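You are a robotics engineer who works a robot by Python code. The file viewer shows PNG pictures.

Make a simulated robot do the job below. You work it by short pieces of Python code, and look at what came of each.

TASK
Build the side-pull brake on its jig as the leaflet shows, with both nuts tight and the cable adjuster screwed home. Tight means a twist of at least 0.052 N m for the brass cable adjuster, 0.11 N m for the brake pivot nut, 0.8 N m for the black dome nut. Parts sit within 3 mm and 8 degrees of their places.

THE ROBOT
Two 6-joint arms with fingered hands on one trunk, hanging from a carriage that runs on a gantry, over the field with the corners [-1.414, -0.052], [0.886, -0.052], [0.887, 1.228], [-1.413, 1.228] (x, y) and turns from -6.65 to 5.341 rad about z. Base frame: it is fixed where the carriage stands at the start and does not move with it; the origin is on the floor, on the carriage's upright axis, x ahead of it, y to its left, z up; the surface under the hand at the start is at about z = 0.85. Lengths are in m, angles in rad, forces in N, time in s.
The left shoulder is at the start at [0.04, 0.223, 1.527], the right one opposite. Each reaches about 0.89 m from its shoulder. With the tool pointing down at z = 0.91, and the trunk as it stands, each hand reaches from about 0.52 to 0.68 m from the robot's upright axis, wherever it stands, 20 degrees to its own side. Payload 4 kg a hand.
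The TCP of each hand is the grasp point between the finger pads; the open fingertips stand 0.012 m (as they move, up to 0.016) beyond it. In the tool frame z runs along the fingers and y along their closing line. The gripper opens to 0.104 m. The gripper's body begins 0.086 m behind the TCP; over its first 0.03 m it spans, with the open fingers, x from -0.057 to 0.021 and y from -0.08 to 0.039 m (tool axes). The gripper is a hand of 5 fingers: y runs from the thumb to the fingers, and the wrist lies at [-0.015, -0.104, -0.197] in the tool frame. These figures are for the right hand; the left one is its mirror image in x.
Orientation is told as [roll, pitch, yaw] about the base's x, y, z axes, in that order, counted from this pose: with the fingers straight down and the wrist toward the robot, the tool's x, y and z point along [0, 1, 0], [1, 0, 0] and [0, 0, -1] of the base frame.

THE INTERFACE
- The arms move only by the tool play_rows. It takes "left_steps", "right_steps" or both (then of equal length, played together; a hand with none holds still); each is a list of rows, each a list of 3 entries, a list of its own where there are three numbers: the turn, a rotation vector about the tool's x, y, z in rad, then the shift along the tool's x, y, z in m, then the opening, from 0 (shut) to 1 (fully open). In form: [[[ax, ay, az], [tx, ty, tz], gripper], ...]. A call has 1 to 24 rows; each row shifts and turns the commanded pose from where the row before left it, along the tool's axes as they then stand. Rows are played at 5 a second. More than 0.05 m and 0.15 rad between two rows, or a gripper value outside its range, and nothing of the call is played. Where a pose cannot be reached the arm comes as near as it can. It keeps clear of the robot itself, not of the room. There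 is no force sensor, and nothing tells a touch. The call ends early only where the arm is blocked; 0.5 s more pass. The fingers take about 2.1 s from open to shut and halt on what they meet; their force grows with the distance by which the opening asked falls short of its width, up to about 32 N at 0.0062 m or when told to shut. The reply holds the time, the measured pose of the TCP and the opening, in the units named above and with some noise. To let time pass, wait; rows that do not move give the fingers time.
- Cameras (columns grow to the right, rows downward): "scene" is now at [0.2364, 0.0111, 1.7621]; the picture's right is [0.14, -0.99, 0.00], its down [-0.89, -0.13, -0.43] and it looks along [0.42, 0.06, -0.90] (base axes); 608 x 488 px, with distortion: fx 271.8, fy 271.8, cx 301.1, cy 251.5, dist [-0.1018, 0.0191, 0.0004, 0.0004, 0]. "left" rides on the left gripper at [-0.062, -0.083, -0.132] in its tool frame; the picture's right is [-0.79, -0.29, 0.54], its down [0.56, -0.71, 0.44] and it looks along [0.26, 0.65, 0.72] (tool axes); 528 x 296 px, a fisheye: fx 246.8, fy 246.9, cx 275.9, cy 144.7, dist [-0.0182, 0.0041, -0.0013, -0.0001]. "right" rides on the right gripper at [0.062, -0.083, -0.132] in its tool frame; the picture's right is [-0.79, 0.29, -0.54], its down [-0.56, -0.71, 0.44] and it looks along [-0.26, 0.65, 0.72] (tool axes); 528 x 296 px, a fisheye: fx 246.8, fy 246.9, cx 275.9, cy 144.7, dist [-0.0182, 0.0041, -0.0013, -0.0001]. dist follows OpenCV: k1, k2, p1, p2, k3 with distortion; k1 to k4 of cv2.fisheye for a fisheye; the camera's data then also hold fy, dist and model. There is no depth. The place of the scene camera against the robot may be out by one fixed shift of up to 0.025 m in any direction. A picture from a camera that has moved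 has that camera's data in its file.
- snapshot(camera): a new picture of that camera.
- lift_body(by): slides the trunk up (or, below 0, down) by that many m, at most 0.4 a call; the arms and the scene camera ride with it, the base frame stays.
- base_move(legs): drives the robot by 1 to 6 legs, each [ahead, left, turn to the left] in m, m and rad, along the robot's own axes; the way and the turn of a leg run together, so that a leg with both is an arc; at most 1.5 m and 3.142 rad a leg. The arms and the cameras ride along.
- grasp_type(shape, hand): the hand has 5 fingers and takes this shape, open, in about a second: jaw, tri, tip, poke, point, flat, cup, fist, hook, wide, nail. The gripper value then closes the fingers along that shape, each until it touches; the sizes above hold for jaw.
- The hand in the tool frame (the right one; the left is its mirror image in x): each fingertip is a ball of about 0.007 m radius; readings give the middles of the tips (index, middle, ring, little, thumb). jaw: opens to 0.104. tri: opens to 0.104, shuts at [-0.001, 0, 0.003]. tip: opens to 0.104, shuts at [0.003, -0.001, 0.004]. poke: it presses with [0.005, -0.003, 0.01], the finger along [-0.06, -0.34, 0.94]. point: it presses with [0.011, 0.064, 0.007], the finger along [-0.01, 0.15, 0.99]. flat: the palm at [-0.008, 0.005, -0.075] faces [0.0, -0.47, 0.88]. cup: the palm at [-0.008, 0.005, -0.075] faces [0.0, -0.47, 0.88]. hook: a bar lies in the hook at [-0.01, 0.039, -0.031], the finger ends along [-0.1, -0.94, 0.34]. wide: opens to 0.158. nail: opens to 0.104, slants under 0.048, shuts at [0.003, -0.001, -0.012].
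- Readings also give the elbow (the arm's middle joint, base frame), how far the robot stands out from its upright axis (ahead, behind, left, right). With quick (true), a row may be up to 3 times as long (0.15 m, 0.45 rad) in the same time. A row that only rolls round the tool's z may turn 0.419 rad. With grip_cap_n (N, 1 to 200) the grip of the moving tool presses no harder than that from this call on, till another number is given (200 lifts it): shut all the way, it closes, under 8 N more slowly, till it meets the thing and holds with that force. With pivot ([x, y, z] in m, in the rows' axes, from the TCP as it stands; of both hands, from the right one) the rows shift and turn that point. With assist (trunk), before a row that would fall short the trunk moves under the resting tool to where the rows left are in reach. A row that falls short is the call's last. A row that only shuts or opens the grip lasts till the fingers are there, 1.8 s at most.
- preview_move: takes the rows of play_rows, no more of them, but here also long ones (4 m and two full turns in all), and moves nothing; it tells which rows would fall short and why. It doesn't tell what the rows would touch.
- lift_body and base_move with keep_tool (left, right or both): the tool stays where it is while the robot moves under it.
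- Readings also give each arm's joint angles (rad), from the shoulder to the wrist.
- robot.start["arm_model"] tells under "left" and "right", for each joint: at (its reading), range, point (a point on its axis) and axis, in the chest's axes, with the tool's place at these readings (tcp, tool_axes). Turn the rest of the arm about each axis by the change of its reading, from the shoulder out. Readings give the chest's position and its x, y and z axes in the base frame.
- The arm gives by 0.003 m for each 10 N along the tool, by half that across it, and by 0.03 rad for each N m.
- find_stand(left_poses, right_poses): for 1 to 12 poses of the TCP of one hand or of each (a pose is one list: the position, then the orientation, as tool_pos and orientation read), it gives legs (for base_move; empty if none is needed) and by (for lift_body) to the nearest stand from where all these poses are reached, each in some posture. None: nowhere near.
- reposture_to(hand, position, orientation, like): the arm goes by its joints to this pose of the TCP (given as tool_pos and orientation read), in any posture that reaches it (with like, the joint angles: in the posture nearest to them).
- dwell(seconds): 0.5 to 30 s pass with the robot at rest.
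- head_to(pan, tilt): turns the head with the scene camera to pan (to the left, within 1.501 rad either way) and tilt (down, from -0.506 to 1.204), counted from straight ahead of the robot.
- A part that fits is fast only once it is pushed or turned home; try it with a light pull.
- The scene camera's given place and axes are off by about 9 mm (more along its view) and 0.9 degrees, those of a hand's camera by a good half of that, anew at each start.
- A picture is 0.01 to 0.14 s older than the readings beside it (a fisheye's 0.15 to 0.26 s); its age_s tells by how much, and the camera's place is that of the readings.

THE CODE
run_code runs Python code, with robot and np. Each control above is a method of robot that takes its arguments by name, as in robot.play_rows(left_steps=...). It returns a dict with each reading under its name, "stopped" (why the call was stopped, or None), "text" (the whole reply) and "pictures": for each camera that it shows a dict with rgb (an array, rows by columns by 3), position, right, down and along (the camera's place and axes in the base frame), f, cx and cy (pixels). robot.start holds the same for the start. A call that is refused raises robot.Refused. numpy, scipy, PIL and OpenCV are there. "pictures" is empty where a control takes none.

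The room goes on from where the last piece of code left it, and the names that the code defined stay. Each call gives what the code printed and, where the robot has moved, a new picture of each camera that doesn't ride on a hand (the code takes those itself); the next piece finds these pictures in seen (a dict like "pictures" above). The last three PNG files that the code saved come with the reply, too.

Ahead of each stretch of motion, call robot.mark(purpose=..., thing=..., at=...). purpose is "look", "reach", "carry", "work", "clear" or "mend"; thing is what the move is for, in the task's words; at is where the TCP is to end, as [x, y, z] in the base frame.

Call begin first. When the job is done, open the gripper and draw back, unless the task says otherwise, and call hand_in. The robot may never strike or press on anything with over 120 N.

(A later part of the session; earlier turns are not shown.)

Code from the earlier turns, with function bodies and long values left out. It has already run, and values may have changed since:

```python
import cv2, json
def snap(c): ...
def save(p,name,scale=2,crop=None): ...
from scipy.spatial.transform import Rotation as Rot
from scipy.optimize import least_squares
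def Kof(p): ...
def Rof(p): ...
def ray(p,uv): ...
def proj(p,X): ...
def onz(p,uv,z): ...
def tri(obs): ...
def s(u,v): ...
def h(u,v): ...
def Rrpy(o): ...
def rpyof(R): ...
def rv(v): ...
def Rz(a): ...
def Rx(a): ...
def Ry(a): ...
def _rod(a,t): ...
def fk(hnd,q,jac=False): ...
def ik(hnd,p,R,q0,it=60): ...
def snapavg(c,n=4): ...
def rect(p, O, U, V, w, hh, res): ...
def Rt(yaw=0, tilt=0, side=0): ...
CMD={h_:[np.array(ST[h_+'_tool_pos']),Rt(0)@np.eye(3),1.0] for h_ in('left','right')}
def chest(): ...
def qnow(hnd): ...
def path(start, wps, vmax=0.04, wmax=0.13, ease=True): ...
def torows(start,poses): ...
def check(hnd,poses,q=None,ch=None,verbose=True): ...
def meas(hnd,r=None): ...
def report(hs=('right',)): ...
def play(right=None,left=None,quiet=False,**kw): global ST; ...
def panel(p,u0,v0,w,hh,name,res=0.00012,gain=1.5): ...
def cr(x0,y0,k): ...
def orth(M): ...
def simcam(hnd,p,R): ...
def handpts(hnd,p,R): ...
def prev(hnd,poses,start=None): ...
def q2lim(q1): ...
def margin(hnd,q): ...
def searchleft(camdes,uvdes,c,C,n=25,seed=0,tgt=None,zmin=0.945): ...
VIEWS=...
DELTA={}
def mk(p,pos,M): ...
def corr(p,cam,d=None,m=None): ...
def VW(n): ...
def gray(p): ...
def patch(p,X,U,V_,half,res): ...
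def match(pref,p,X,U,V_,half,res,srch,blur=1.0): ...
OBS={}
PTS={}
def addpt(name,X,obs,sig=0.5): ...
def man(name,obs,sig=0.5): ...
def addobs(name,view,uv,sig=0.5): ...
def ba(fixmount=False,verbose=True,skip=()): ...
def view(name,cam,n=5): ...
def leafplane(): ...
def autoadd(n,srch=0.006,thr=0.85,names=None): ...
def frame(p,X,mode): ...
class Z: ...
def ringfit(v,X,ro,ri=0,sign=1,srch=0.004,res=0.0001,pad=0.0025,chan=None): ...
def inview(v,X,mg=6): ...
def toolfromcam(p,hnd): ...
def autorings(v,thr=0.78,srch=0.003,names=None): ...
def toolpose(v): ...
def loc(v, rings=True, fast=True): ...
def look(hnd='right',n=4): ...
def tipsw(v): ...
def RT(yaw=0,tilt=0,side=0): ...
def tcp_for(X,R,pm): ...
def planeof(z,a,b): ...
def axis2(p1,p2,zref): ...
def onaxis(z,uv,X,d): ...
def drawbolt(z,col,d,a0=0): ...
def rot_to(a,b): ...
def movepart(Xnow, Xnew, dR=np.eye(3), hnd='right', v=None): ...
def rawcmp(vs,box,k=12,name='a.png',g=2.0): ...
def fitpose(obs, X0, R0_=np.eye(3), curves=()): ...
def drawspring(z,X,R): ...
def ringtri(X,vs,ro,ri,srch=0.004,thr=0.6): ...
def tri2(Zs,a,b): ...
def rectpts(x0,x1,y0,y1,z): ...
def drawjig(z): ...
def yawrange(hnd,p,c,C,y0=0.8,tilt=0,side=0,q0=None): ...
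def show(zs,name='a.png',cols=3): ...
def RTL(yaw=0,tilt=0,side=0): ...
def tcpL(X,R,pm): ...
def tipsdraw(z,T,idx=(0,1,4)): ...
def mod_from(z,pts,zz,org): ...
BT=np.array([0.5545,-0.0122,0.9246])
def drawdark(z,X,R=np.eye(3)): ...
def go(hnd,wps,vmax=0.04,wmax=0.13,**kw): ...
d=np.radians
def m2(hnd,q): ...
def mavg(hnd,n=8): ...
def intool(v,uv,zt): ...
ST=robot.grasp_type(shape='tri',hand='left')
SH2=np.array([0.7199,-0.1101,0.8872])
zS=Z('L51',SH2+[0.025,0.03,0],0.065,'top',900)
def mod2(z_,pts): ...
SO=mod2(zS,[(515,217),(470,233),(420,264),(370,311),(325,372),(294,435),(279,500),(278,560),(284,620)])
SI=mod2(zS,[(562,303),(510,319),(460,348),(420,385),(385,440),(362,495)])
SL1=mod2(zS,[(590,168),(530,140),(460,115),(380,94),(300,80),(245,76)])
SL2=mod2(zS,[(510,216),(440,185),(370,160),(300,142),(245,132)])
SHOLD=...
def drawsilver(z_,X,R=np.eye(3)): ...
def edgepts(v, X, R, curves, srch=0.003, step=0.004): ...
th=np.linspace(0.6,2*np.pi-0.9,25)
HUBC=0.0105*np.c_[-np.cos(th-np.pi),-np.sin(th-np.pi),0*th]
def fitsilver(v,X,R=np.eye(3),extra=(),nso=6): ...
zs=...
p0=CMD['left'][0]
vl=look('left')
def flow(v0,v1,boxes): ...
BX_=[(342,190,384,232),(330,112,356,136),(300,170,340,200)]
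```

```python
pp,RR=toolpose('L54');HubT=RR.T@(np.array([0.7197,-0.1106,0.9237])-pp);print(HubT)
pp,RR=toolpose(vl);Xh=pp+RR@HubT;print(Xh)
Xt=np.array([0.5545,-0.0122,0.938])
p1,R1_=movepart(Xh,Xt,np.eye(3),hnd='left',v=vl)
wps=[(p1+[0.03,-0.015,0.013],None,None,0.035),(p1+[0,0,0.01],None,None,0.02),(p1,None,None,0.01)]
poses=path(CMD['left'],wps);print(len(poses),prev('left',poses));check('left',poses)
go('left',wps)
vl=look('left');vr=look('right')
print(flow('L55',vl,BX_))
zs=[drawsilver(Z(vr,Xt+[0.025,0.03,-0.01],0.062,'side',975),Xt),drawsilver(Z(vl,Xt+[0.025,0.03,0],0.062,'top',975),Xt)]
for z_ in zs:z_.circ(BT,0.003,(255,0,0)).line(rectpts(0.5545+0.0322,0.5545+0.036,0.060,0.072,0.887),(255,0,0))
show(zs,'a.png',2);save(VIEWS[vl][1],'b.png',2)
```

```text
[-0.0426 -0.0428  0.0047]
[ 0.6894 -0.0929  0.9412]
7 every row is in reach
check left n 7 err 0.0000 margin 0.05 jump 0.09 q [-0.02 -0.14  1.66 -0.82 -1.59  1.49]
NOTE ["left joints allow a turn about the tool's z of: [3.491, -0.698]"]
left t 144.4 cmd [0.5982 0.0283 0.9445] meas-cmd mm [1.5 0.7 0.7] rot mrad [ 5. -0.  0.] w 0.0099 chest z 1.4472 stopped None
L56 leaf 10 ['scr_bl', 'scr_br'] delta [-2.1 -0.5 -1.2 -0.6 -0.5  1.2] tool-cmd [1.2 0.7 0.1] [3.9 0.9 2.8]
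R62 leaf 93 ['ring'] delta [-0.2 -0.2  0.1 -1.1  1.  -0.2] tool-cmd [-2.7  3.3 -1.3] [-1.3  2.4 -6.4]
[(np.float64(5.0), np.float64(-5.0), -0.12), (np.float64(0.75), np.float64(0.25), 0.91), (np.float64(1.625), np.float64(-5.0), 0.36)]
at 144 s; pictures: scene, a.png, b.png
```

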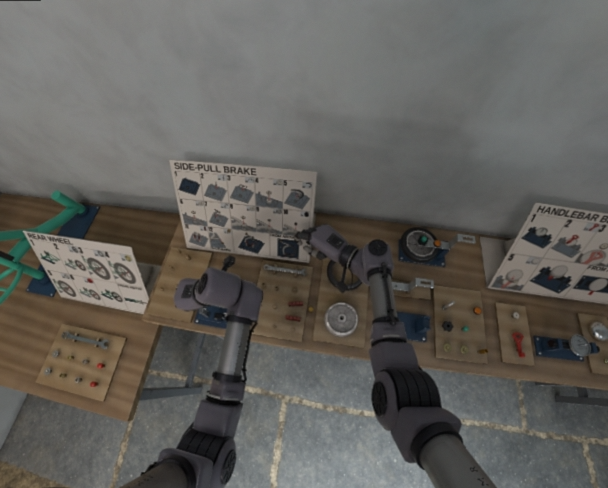

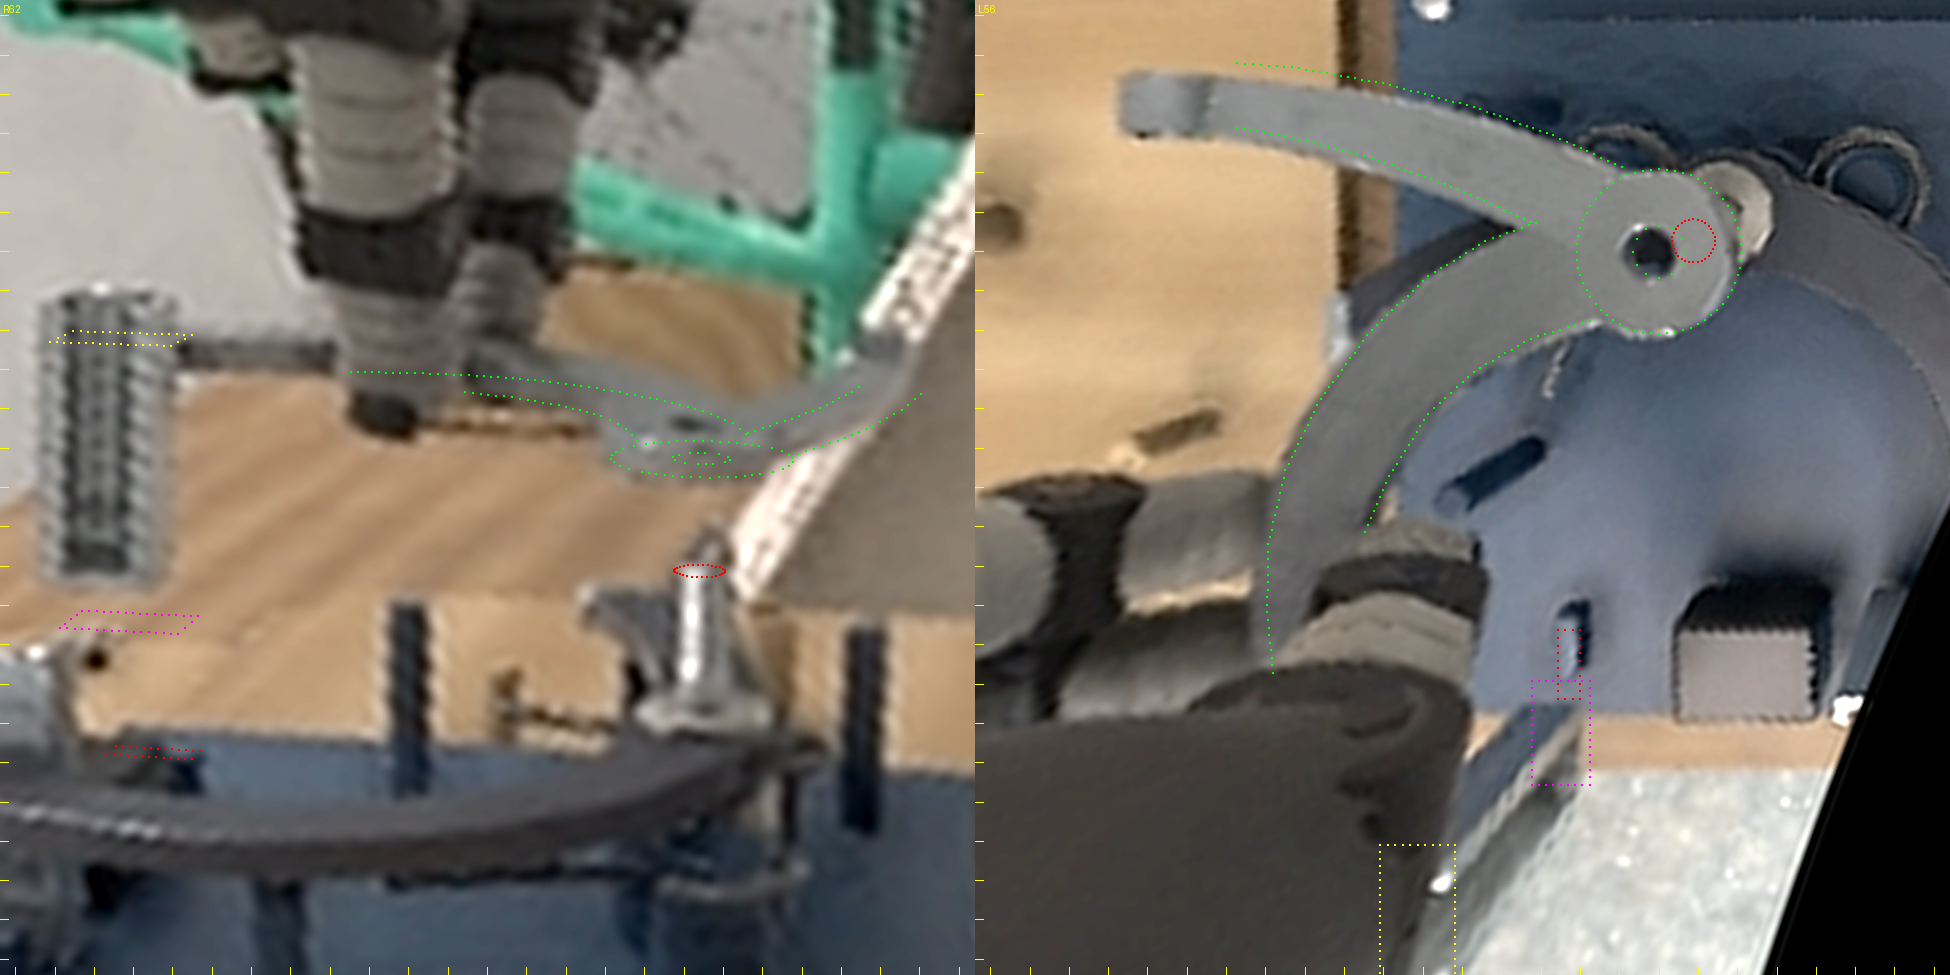

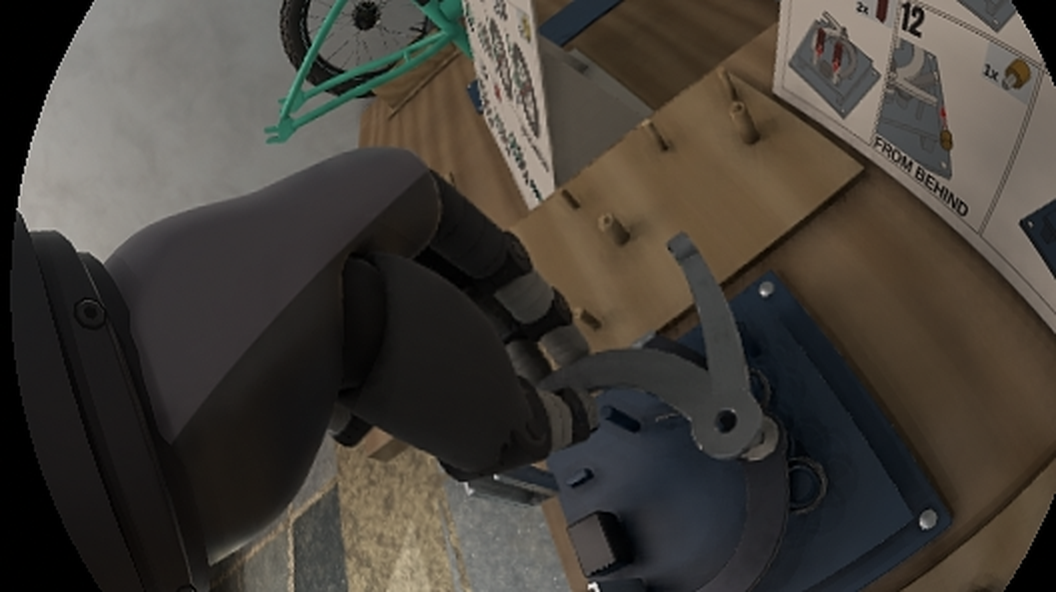

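```python
Xe=Xt+[0,0,0.004]
ZA_=[Z(vr,Xe+[0,0,-0.012],0.025,'side',650),Z(vr,Xe+[0.022,0.078,-0.012],0.025,'side',650),Z(vr,Xe+[0.06,-0.018,0],0.025,'side',650),
     Z(vl,[0.5545,-0.0122,0.9075],0.025,'top',650).circ([0.5545,-0.0122,0.9075],0.008).circ([0.5545,-0.0122,0.9055],0.0105,(0,255,255)),Z(vl,Xe+[0.022,0.078,-0.012],0.025,'side',650),Z(vl,[0.57,0.066,0.887],0.03,'top',650)]
ZA_[0].circ(BT,0.003,(255,0,0)).circ([0.5545,-0.0122,0.9075],0.008)
ZA_[5].line(rectpts(0.5545+0.0322,0.5545+0.036,0.060,0.072,0.886),(255,0,0)).line(rectpts(0.5545-0.012,0.5545+0.012,0.058,0.074,0.897),(255,255,0)).line(rectpts(0.5,0.621,-0.0455,0.0825,0.880))
show(ZA_,'a.png',3)
```

```text
at 144 s; pictures: a.png
```

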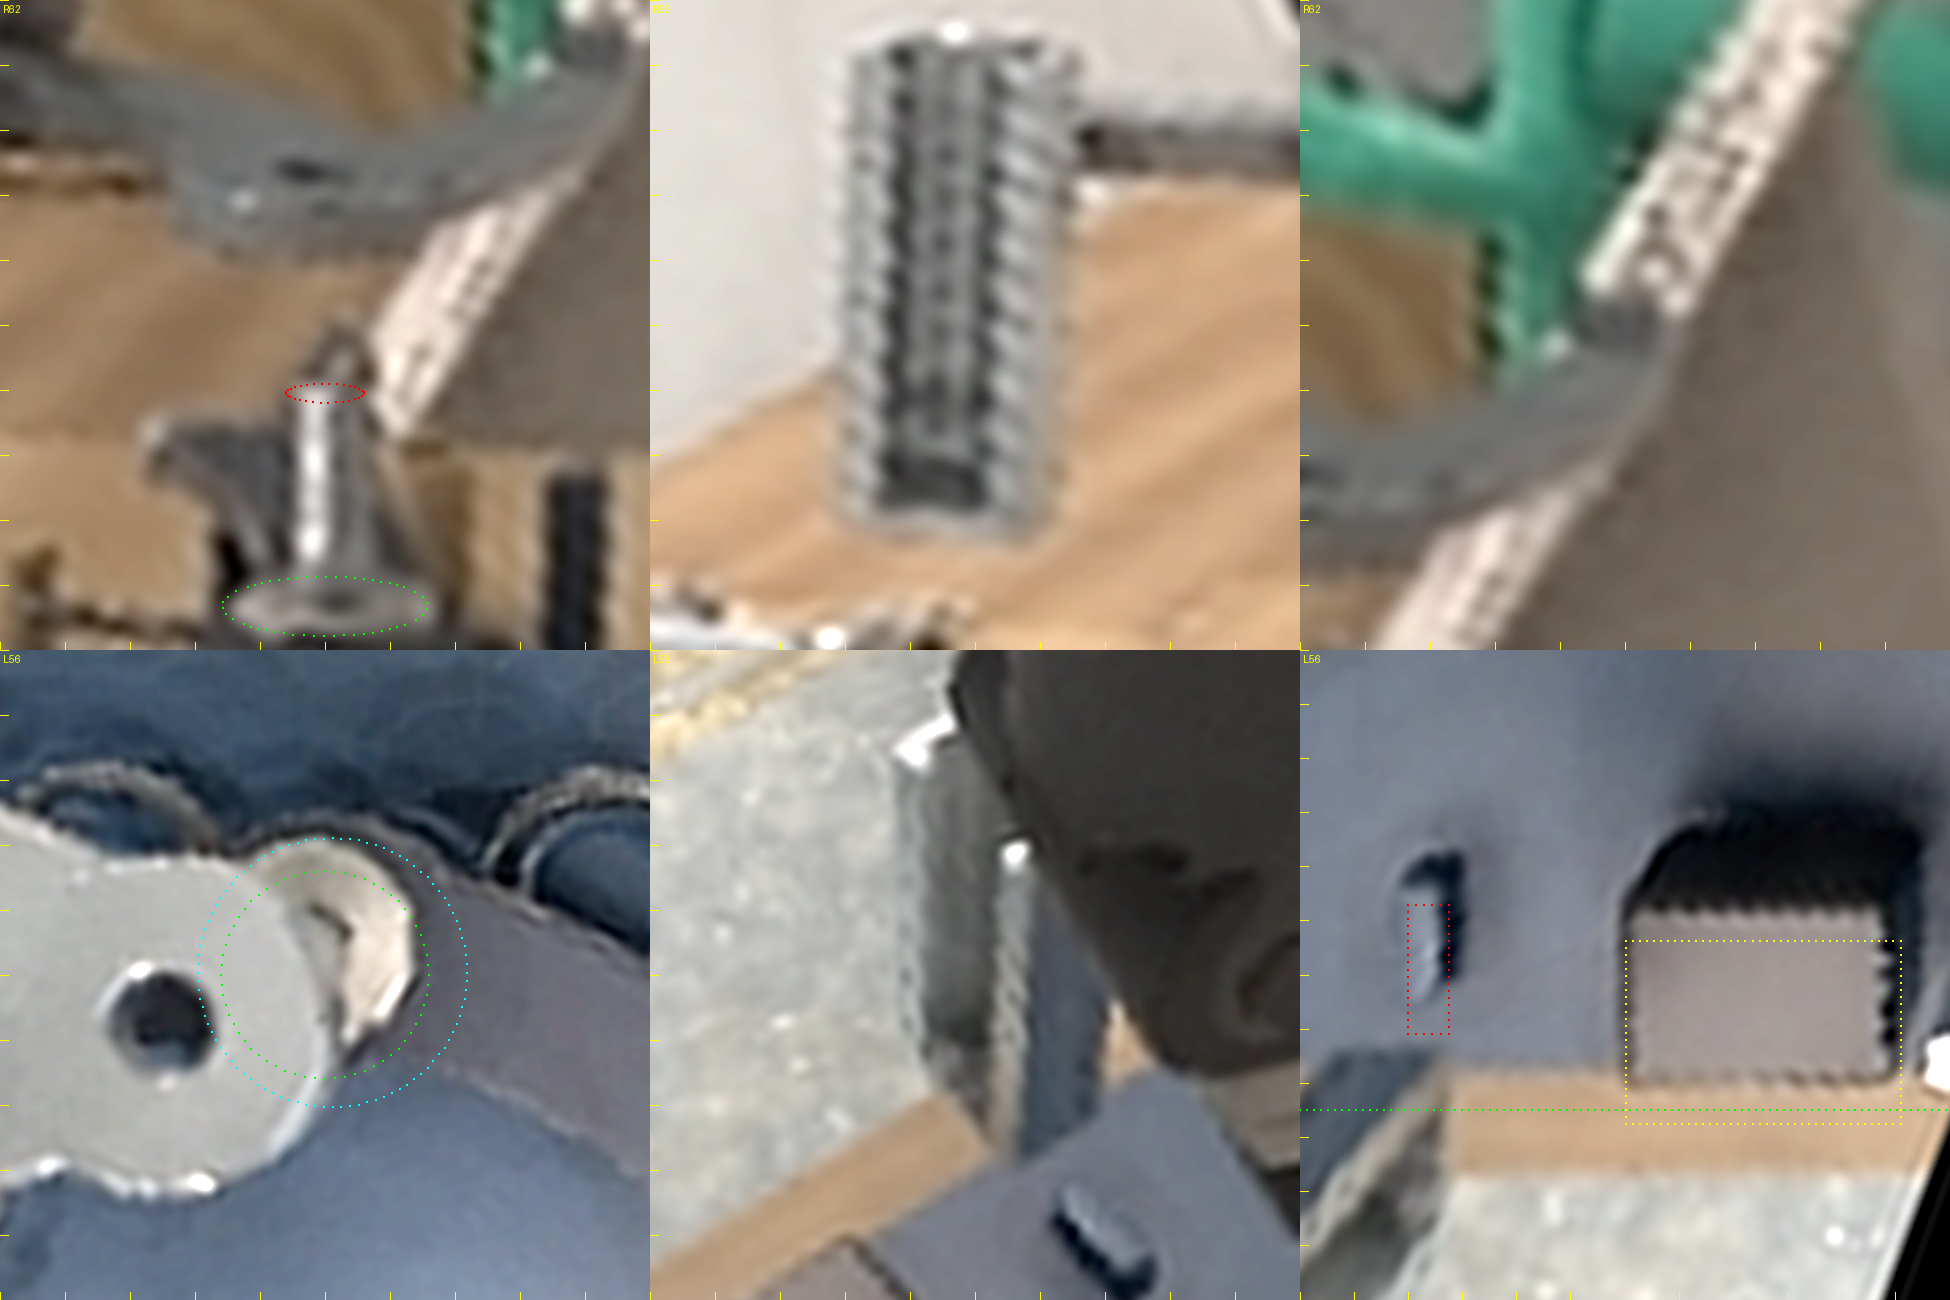

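```python
def loc2(v,pts=(),lines=(),sp=0.003,sr=0.004,wl=2.5):
    # pts: (X,uv,sig); lines: (X0,dir,uv,sig)
    cam,p=VIEWS[v]
    ks=[k for k in PTS if v in OBS[k]];X=np.array([PTS[k] for k in ks]+[a[0] for a in pts]).reshape(-1,3);uv=np.array([OBS[k][v][0] for k in ks]+[a[1] for a in pts]).reshape(-1,2)
    sg=np.array([OBS[k][v][1]*(wl if k.startswith('lf') else 0.8) for k in ks]+[a[2] for a in pts])
    def f(d_):
        q=corr(p,cam,d_);e=(proj(q,X).reshape(-1,2)-uv)/sg[:,None];nn=np.linalg.norm(e,axis=1,keepdims=True)
        o=[]
        for X0,dr,u,s_ in lines:
            r=ray(q,u);n=np.cross(dr,r);n/=np.linalg.norm(n);w=np.array(X0)-q['position'];o.append(n@w/np.linalg.norm(w)*247/s_)
        return np.r_[(e/(1+(nn/2.5)**2)**0.3).ravel(),o,d_/np.array([sr]*3+[sp]*3)]
    DELTA[v]=least_squares(f,DELTA.get(v,np.zeros(6)),x_scale=1e-3).x
    q=VW(v);e=proj(q,X).reshape(-1,2)-uv
    print(v,'res',{k:e[i].round(1).tolist() for i,k in enumerate(ks) if not k.startswith('lf')},e[len(ks):].round(1).tolist(),'lf rms',np.sqrt((e[[i for i,k in enumerate(ks) if k.startswith('lf')]]**2).mean()).round(2) if any(k.startswith('lf') for k in ks) else None)
    pp,RR=toolpose(v);print('delta',(DELTA[v]*1000).round(1),'tool-cmd',((pp-p['cmd'][0])*1000).round(1),(Rot.from_matrix(RR@p['cmd'][1].T).as_rotvec()*1000).round(1))
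W2=np.array([0.5545,-0.0122,0.9075])
uW=ZA_[3].uv(310,945-650);uH=ZA_[3].uv(160,1022-650);uE=ZA_[5].uv(1530-1300,1068-650)
uHt1=ZA_[4].uv(1016-650,853-650);uHt2=ZA_[4].uv(905-650,752-650)
uTab=ZA_[5].uv(1428-1300,945-650)
loc2(vl,pts=[(W2,uW,0.2)],lines=[([0.58,0.0825,0.880],[1,0,0],uE,0.4)])
Lv,Rv=VW(vl),VW(vr)
Xh,res=tri([(Lv,uH),(Rv,ZA_[0].uv(306,168))]);print('hole',Xh,res)
print('holder top -y inner',tri([(Lv,uHt1),(Rv,ZA_[1].uv(1030-650,65))]))
print('holder top +y inner',tri([(Lv,uHt2),(Rv,ZA_[1].uv(850-650,58))]))
zs=[drawsilver(Z(vr,Xt+[0.025,0.03,-0.01],0.062,'side',975),Xh),drawsilver(Z(vl,Xh+[0.025,0.035,0],0.066,'top',975),Xh)]
for z_ in zs:z_.circ(BT,0.003,(255,0,0)).circ(W2,0.008,(255,0,0)).line(rectpts(0.5545+0.0322,0.5545+0.036,0.060,0.072,0.886),(255,0,0)).line(rectpts(0.5,0.621,-0.0455,0.0825,0.880),(0,255,255))
show(zs,'a.png',2)
```

```text
L56 res {'scr_bl': [0.6, -0.1], 'scr_br': [-0.2, -0.4]} [[-0.0, 0.1]] lf rms 0.64
delta [-1.9 -0.5 -1.6 -2.7  1.5  4.4] tool-cmd [-0.8  2.7  3.2] [4.  1.  2.4]
hole [ 0.5534 -0.0105  0.9425] [array([ 0.5, -0.4]), array([-0.2, -0.1])]
holder top -y inner (array([0.5744, 0.0617, 0.9512]), [array([ 1.5, -0.7]), array([-0.4, -0.6])])
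holder top +y inner (array([0.5743, 0.0755, 0.9508]), [array([ 0.6, -0.3]), array([-0.2, -0.3])])
at 144 s; pictures: a.png
```

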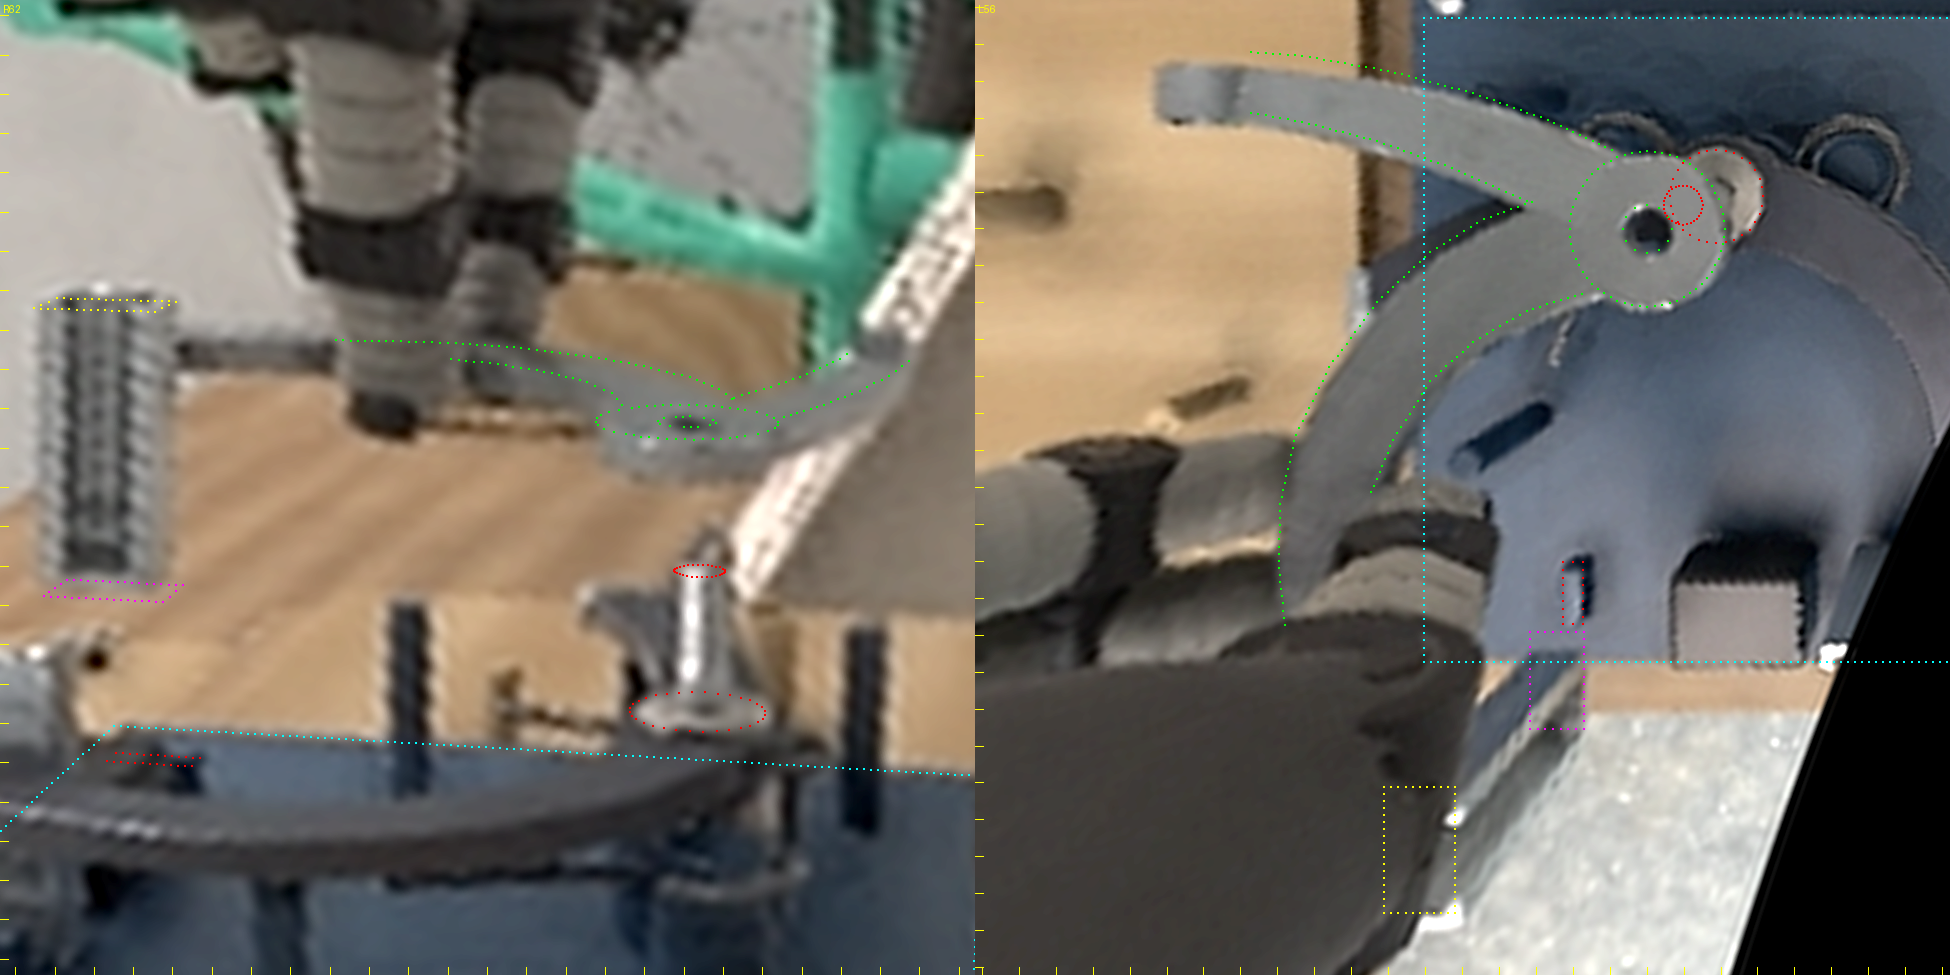

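```python
Xt=np.array([0.5545,-0.0122,0.9316]);dR=Rz(d(0.8))@Rx(d(-0.7))
p1,R1_=movepart(Xh,Xt,dR,hnd='left',v=vl)
go('left',[(p1+[0,0,0.005],R1_,None,0.01),(p1,None,None,0.005)])
vl=look('left');vr=look('right')
DELTA[vl]=DELTA['L56'].copy()
ZA_=[Z(vr,Xt+[0,0,-0.008],0.02,'side',900),Z(vl,Xt+[0,0,-0.004],0.02,'side',900)]
for z_ in ZA_:z_.circ(BT,0.003,(255,0,0)).circ(W2,0.008,(255,0,0)).circ(Xt,0.0033).circ(Xt,0.0105)
show(ZA_,'a.png',2)
```

```text
NOTE ["left joints allow a turn about the tool's z of: [3.491, -0.698]"]
left t 145.2 cmd [0.5987 0.0274 0.9331] meas-cmd mm [0.  1.4 1.4] rot mrad [ 4. -2.  3.] w 0.0099 chest z 1.4472 stopped None
L57 leaf 10 ['scr_bl', 'scr_br'] delta [ 0.2  0.5  0.4 -0.5  0.7  0.5] tool-cmd [0.1 0.5 1.2] [ 2.8 -0.8  3.6]
R63 leaf 92 ['scr_bl', 'ring'] delta [-0.5 -0.  -0.2 -1.   0.9 -0.3] tool-cmd [-2.8  3.4 -1.4] [-1.5  2.6 -6.6]
at 145 s; pictures: scene, a.png
```

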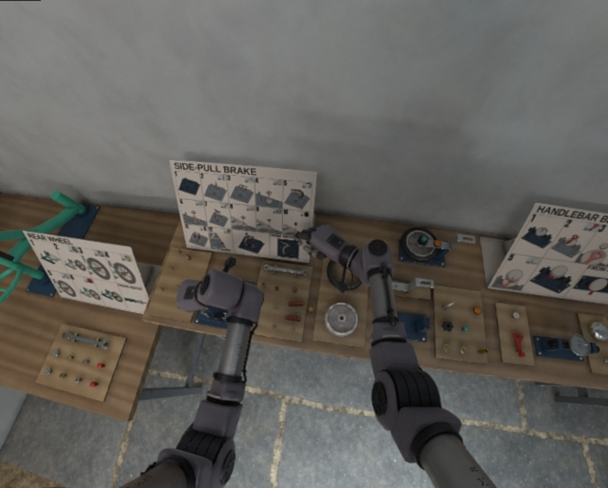

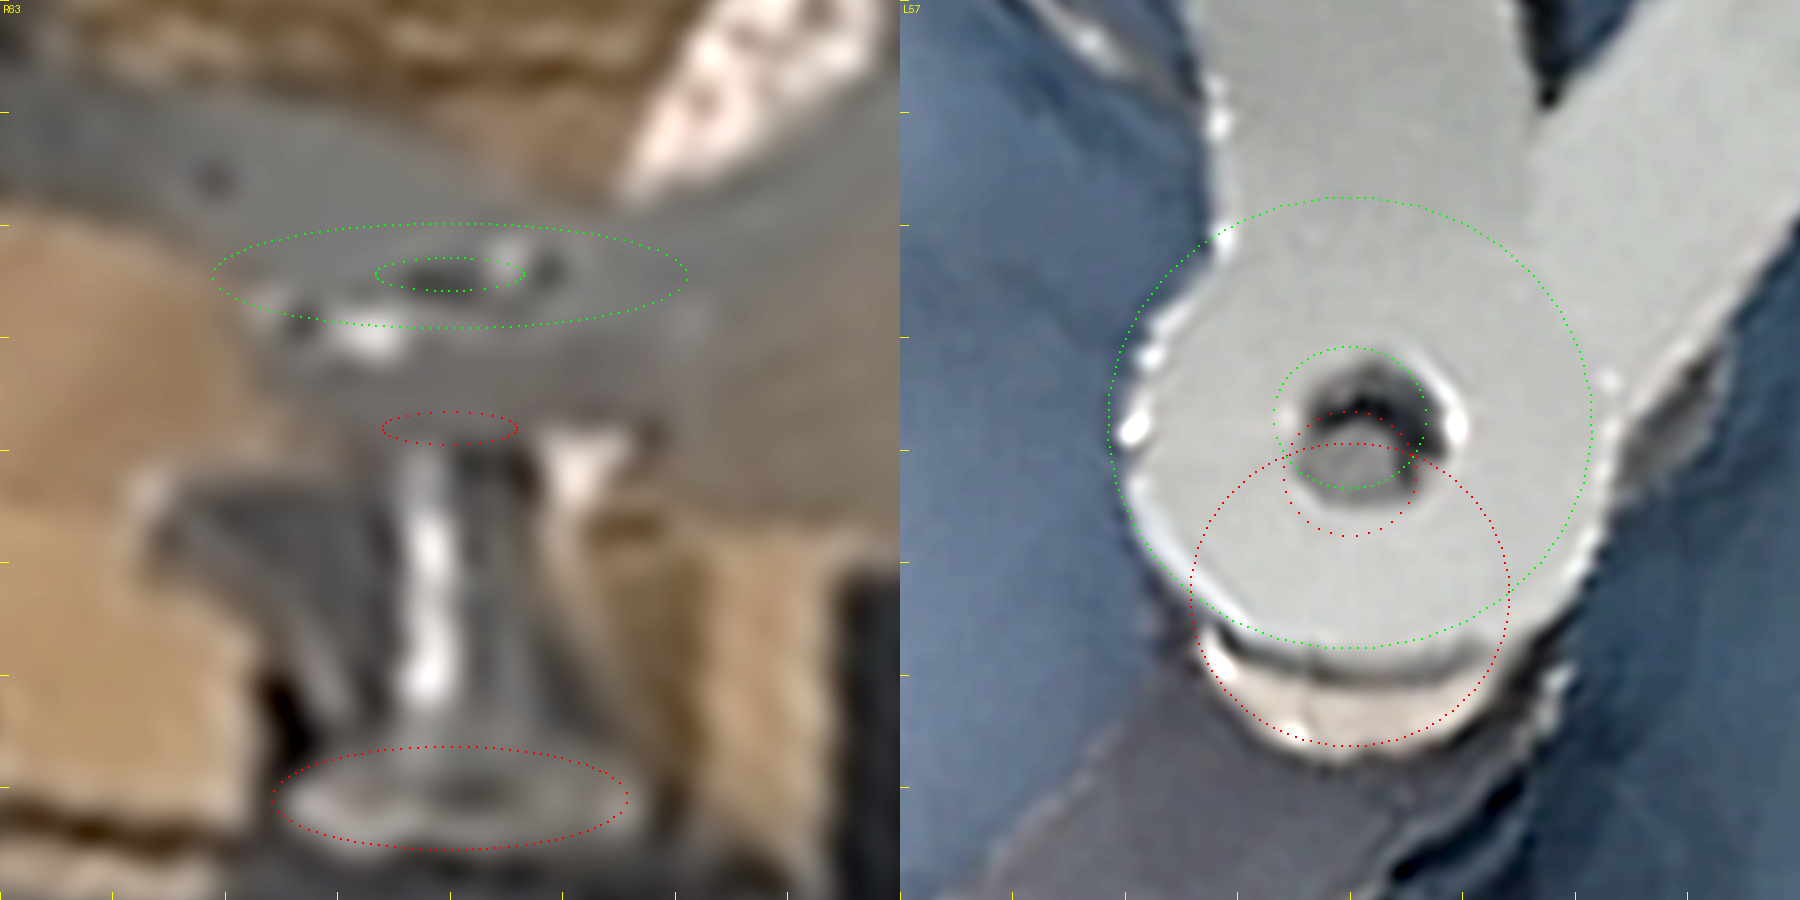

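```python
p0=CMD['left'][0]+np.array([-0.0003,0.0009,0])
go('left',[(p0+[0,0,-0.002],None,None,0.002),(p0+[0,0,-0.010],None,None,0.0027)])
vl=look('left');vr=look('right')
DELTA[vl]=DELTA['L56'].copy();Xt=np.array([0.5545,-0.0122,0.9216])
zs=[drawsilver(Z(vr,Xt+[0.025,0.03,-0.01],0.062,'side',975),Xt,Rz(d(0.8))),drawsilver(Z(vl,Xt+[0.025,0.035,0],0.066,'top',975),Xt,Rz(d(0.8)))]
for z_ in zs:z_.circ(BT,0.003,(255,0,0)).line(rectpts(0.5545+0.0322,0.5545+0.036,0.060,0.072,0.886),(255,0,0))
show(zs,'a.png',2)
show([Z(vl,[0.584,0.062,0.89],0.02,'side',650),Z(vr,[0.584,0.062,0.89],0.025,'side',650)],'b.png',2)
```

```text
NOTE ["left joints allow a turn about the tool's z of: [3.491, -0.698]"]
left t 146.7 cmd [0.5984 0.0283 0.9231] meas-cmd mm [0.4 0.9 1.6] rot mrad [ 4. -2.  3.] w 0.01 chest z 1.4472 stopped None
L58 leaf 8 ['scr_bl', 'scr_br'] delta [ 0.   1.2 -0.5 -1.1  0.5  0.3] tool-cmd [0.7 0.5 0.8] [2.9 1.  2.1]
R64 leaf 92 ['scr_bl', 'ring'] delta [-0.5 -0.1 -0.1 -1.   0.9 -0.3] tool-cmd [-2.7  3.2 -1.4] [-1.6  2.5 -6.5]
at 147 s; pictures: scene, a.png, b.png
```

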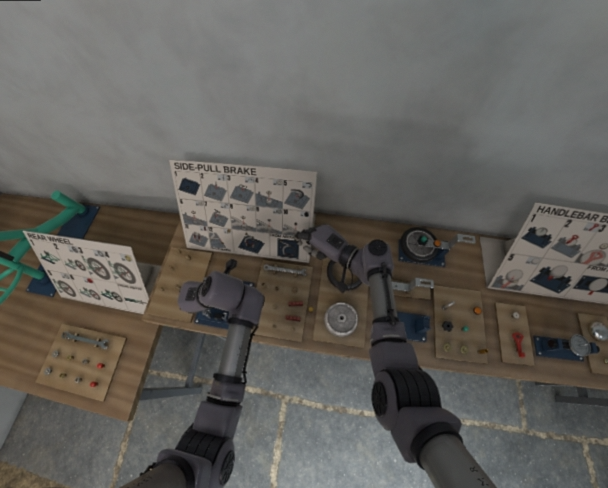

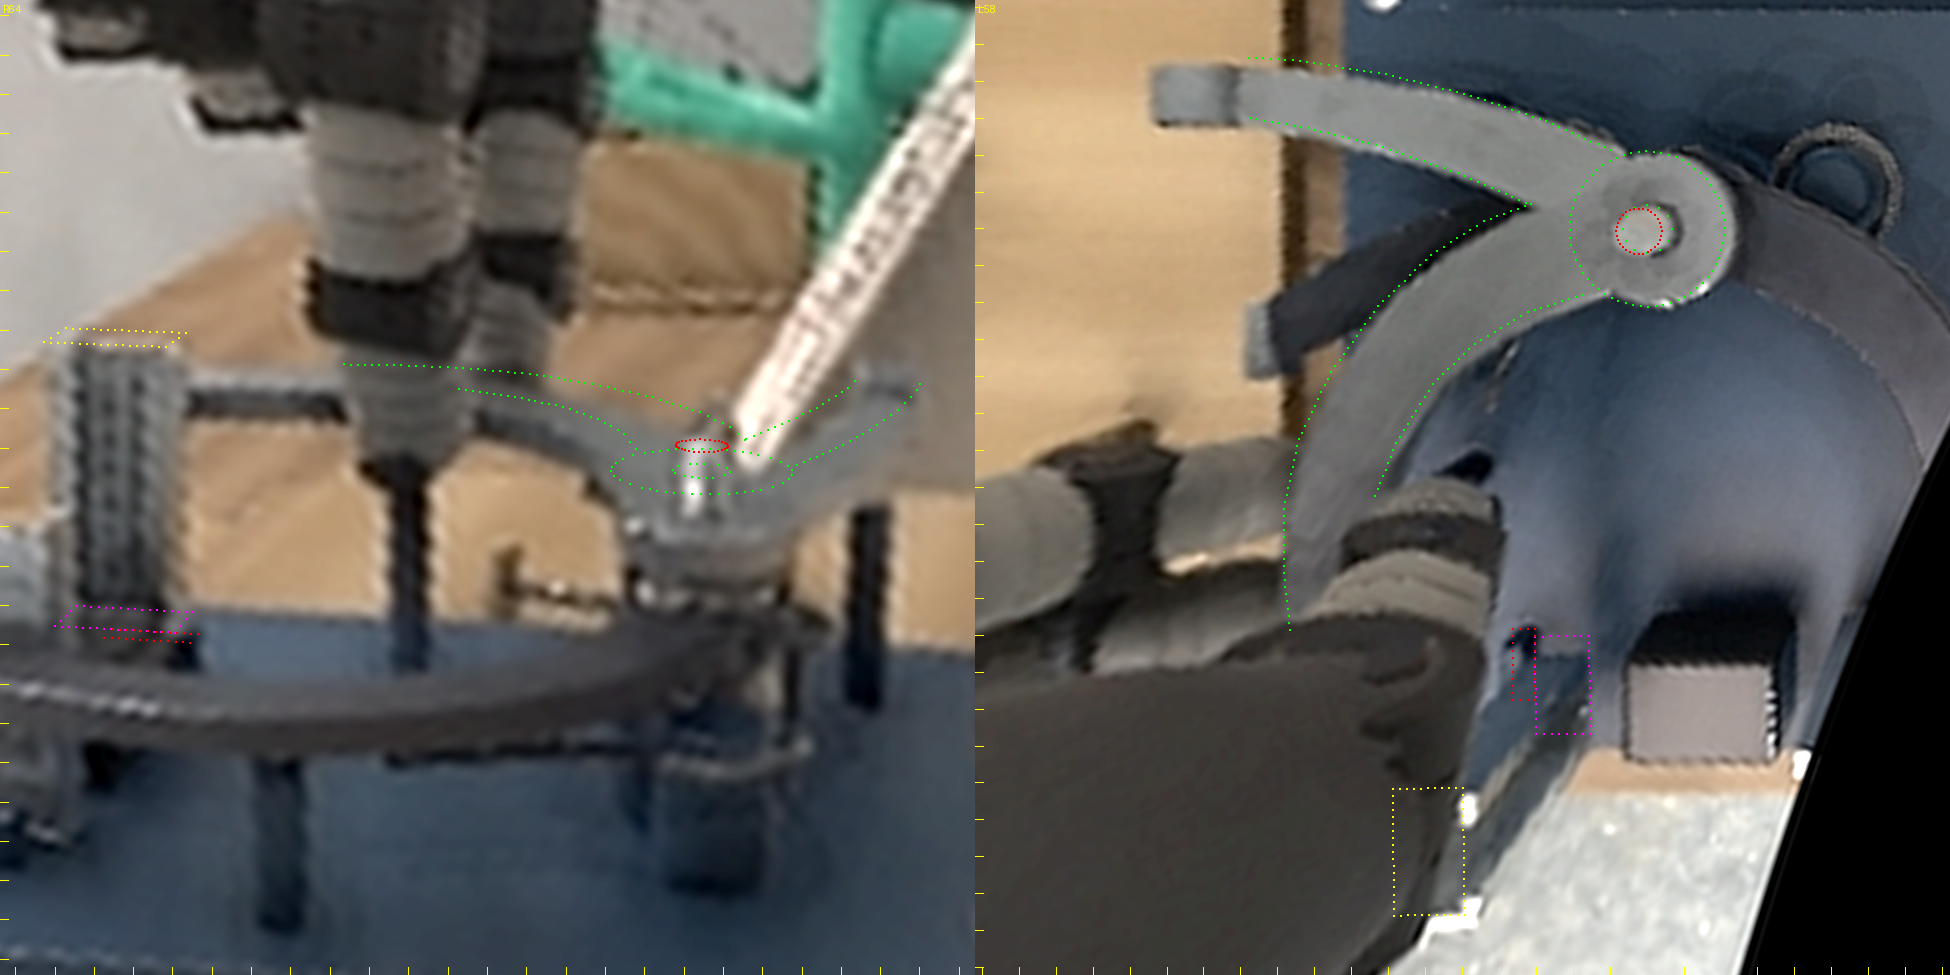

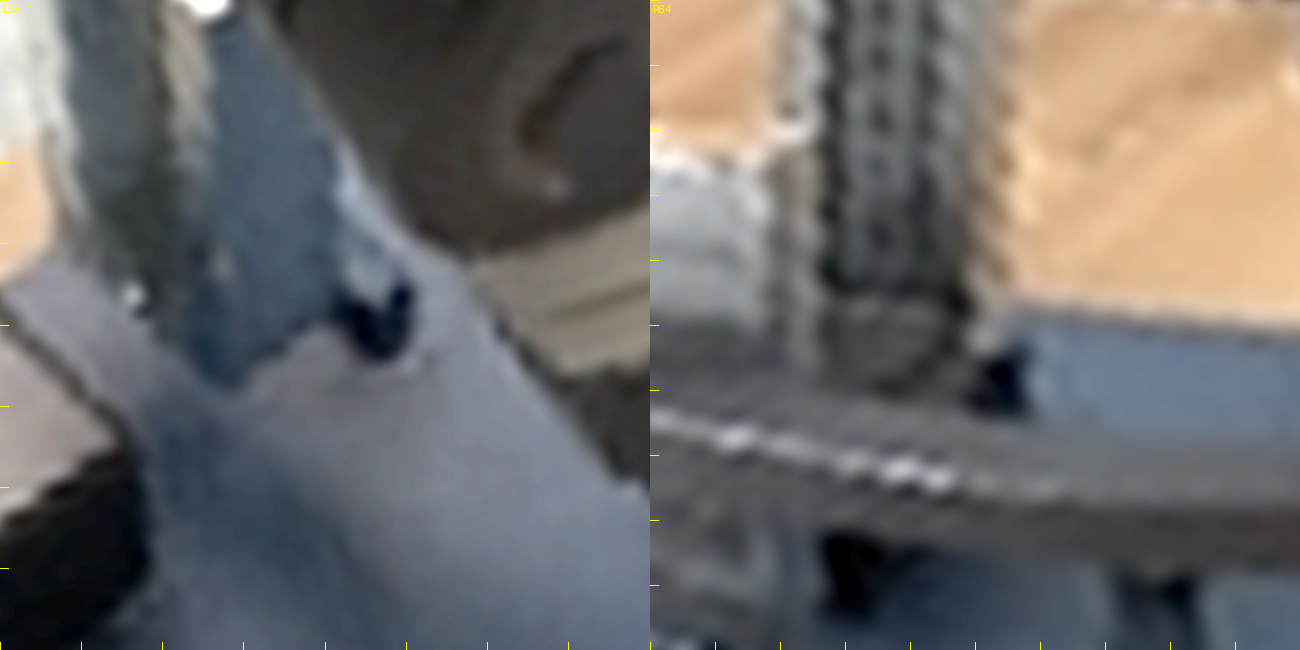

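```python
p0=CMD['left'][0]
go('left',[(p0+[0,0,-0.006],None,None,0.002)])
vl=look('left');vr=look('right')
DELTA[vl]=DELTA['L56'].copy();XS=np.array([0.5545,-0.0122,0.9115])
zs=[drawsilver(Z(vr,XS+[0.025,0.03,-0.01],0.062,'side',975),XS,Rz(d(0.8))),drawsilver(Z(vl,XS+[0.025,0.035,0],0.066,'top',975),XS,Rz(d(0.8)))]
for z_ in zs:z_.circ(BT,0.003,(255,0,0)).line(rectpts(0.5545+0.0322,0.5545+0.036,0.060,0.072,0.886),(255,0,0))
show(zs,'a.png',2)
```

```text
NOTE ["left joints allow a turn about the tool's z of: [3.665, -0.698]"]
left t 147.8 cmd [0.5984 0.0283 0.9171] meas-cmd mm [ 0.6 -0.7  4.1] rot mrad [ 2. -2.  2.] w 0.0101 chest z 1.4473 stopped None
L59 leaf 8 ['scr_bl', 'scr_br'] delta [ 0.9  1.2 -0.  -1.   0.8  0.1] tool-cmd [ 1.6 -1.2  3.7] [ 1.8 -2.2  3.4]
R65 leaf 87 ['ring'] delta [-1.1  0.8 -1.4 -2.8  0.7 -0.8] tool-cmd [-2.1  2.6 -1.1] [-1.1  2.5 -6.4]
at 149 s; pictures: scene, a.png
```

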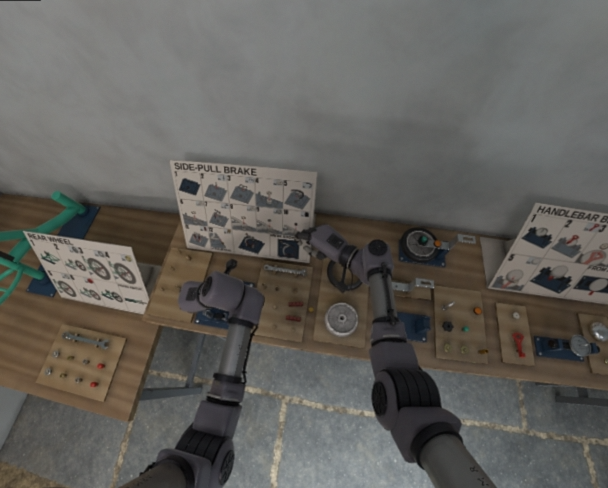

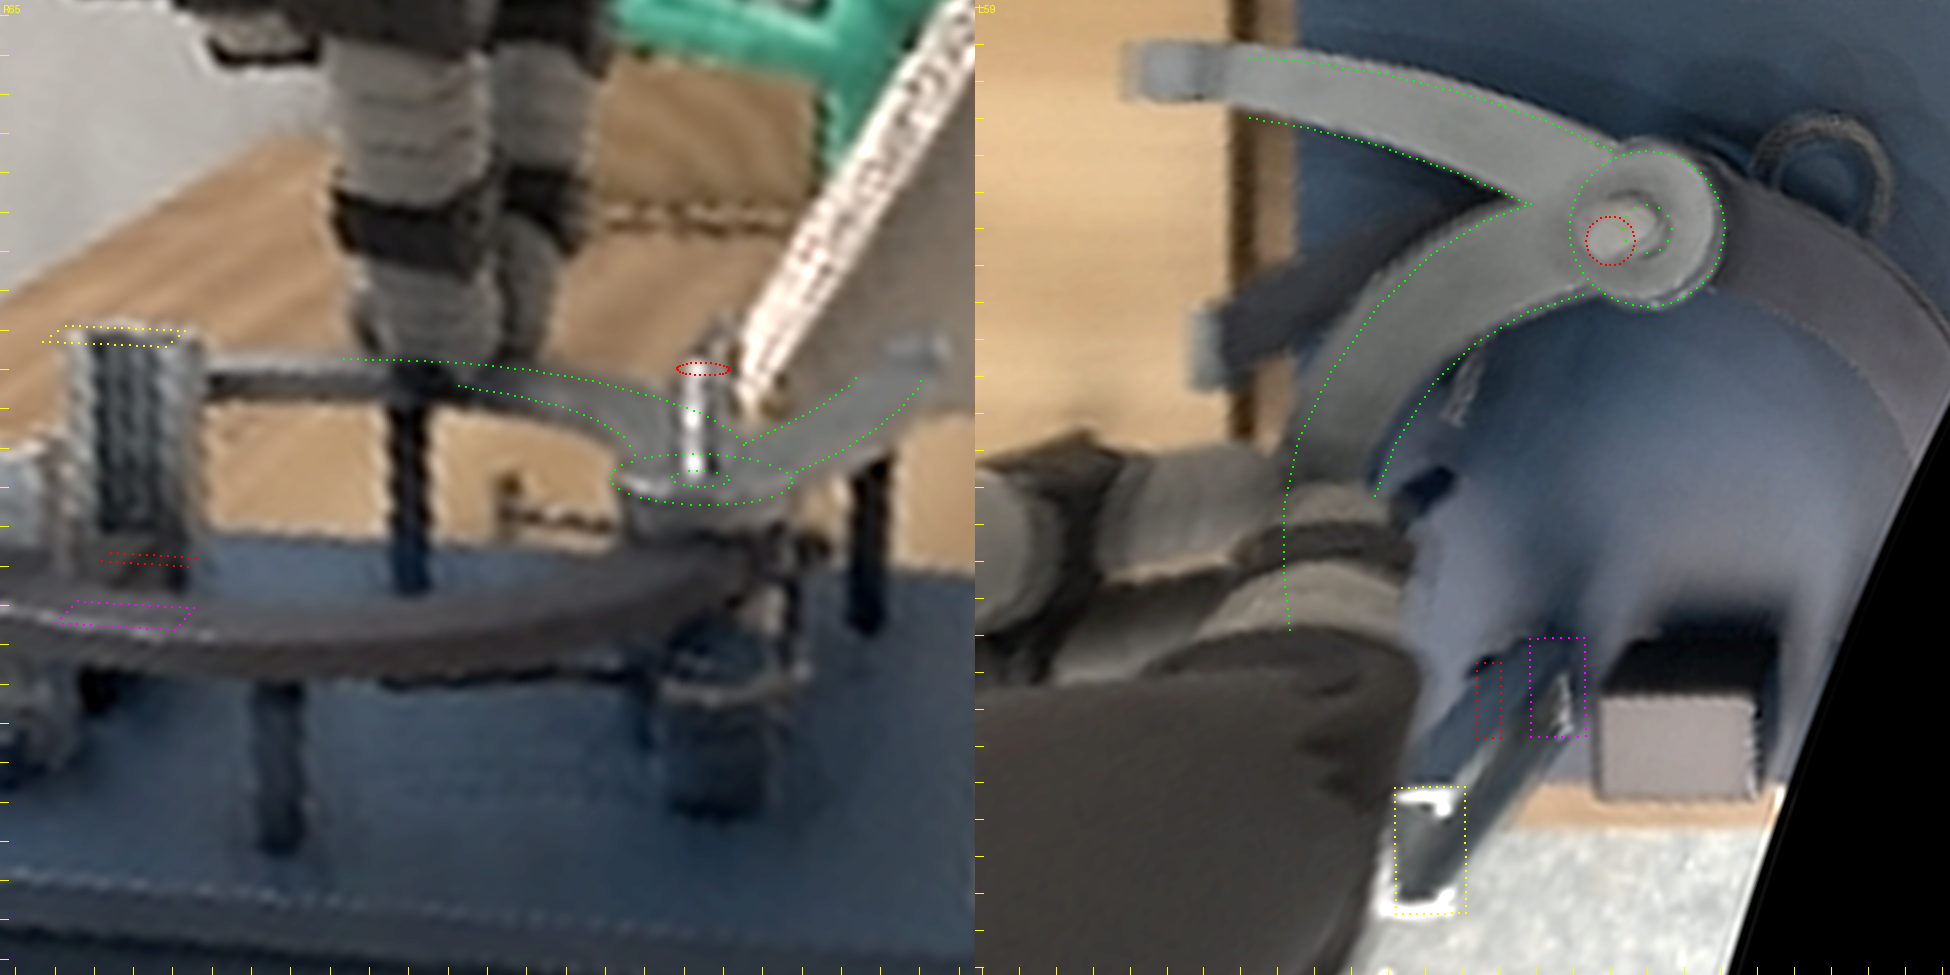

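```python
print(ST['text'])
vl=look('left');vr=look('right')
DELTA[vl]=DELTA['L56'].copy()
T=tipsw(vl);print(T[[0,1,4]],VIEWS[vl][1]['tips'])
zs=[drawsilver(Z(vr,XS+[0.025,0.03,-0.01],0.062,'side',975),XS,Rz(d(0.8))),drawsilver(Z(vl,XS+[0.025,0.035,0],0.066,'top',975),XS,Rz(d(0.8)))]
for z_ in zs:tipsdraw(z_,T)
show(zs,'a.png',2)
rawcmp(['L58','L59',vl],(230,110,400,270),k=3,name='b.png',g=1.5)
```

```text
time_s: 147.8
left_tool_pos: [0.599, 0.0276, 0.9212]
left_orientation: [-0.012, -0.04, -0.02]
left_width: 0.0101
left_shape: tri
left_fingertips: [[-0.0062, 0.0087, 0.0033], [0.0101, 0.0096, 0.0027], [0.0271, -0.0062, -0.0619], [0.0413, -0.008, -0.0685], [0.0001, -0.0088, 0.0018]]
left_joint angles: [-0.024, -0.131, 0.0, 1.593, -0.817, -1.546, 1.56]
left_elbow: [0.4445, 0.3542, 1.1021]
right_tool_pos: [0.3501, -0.1679, 0.9551]
right_orientation: [0.182, -0.745, -0.6]
right_width: 0.0095
right_shape: nail
right_fingertips: [[0.0078, 0.0116, -0.0123], [-0.0104, -0.0036, -0.048], [-0.027, -0.0072, -0.0552], [-0.0427, -0.0101, -0.0617], [0.0006, -0.0125, -0.0124]]
right_joint angles: [0.48, -0.216, 0.0, 0.925, 1.274, -0.972, -1.506]
right_elbow: [0.117, 0.1971, 1.1635]
left joints allow a turn about the tool's z of: [3.665, -0.698]
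trunk travel left (down, up): [-0.62, 0.18]
robot x, y, heading: [0.2672, 0.4189, -1.572]
stands out: [0.636, 0.094, 0.385, 0.289]
chest position: [0.2642, 0.419, 1.4473]
chest axes: [[-0.0008, -1.0, 0.0002], [1.0, -0.0008, 0.0001], [-0.0001, 0.0002, 1.0]]
head pan, tilt: [0.145, 1.129]
L60 leaf 8 ['scr_bl', 'scr_br'] delta [ 0.5  2.  -1.  -1.4  0.4 -0.1] tool-cmd [ 2.5 -1.9  3.9] [ 0.7 -2.9  2.9]
R66 leaf 87 ['ring'] delta [-1.2  0.8 -1.4 -2.8  0.7 -0.8] tool-cmd [-2.1  2.6 -1.1] [-1.1  2.5 -6.4]
[[0.6087 0.0207 0.9227]
 [0.6099 0.037  0.923 ]
 [0.5913 0.0274 0.9233]] [[-0.0062  0.0087  0.0033]
 [ 0.0101  0.0096  0.0027]
 [ 0.0271 -0.0062 -0.0619]
 [ 0.0413 -0.008  -0.0685]
 [ 0.0001 -0.0088  0.0018]]
at 149 s; pictures: a.png, b.png
```

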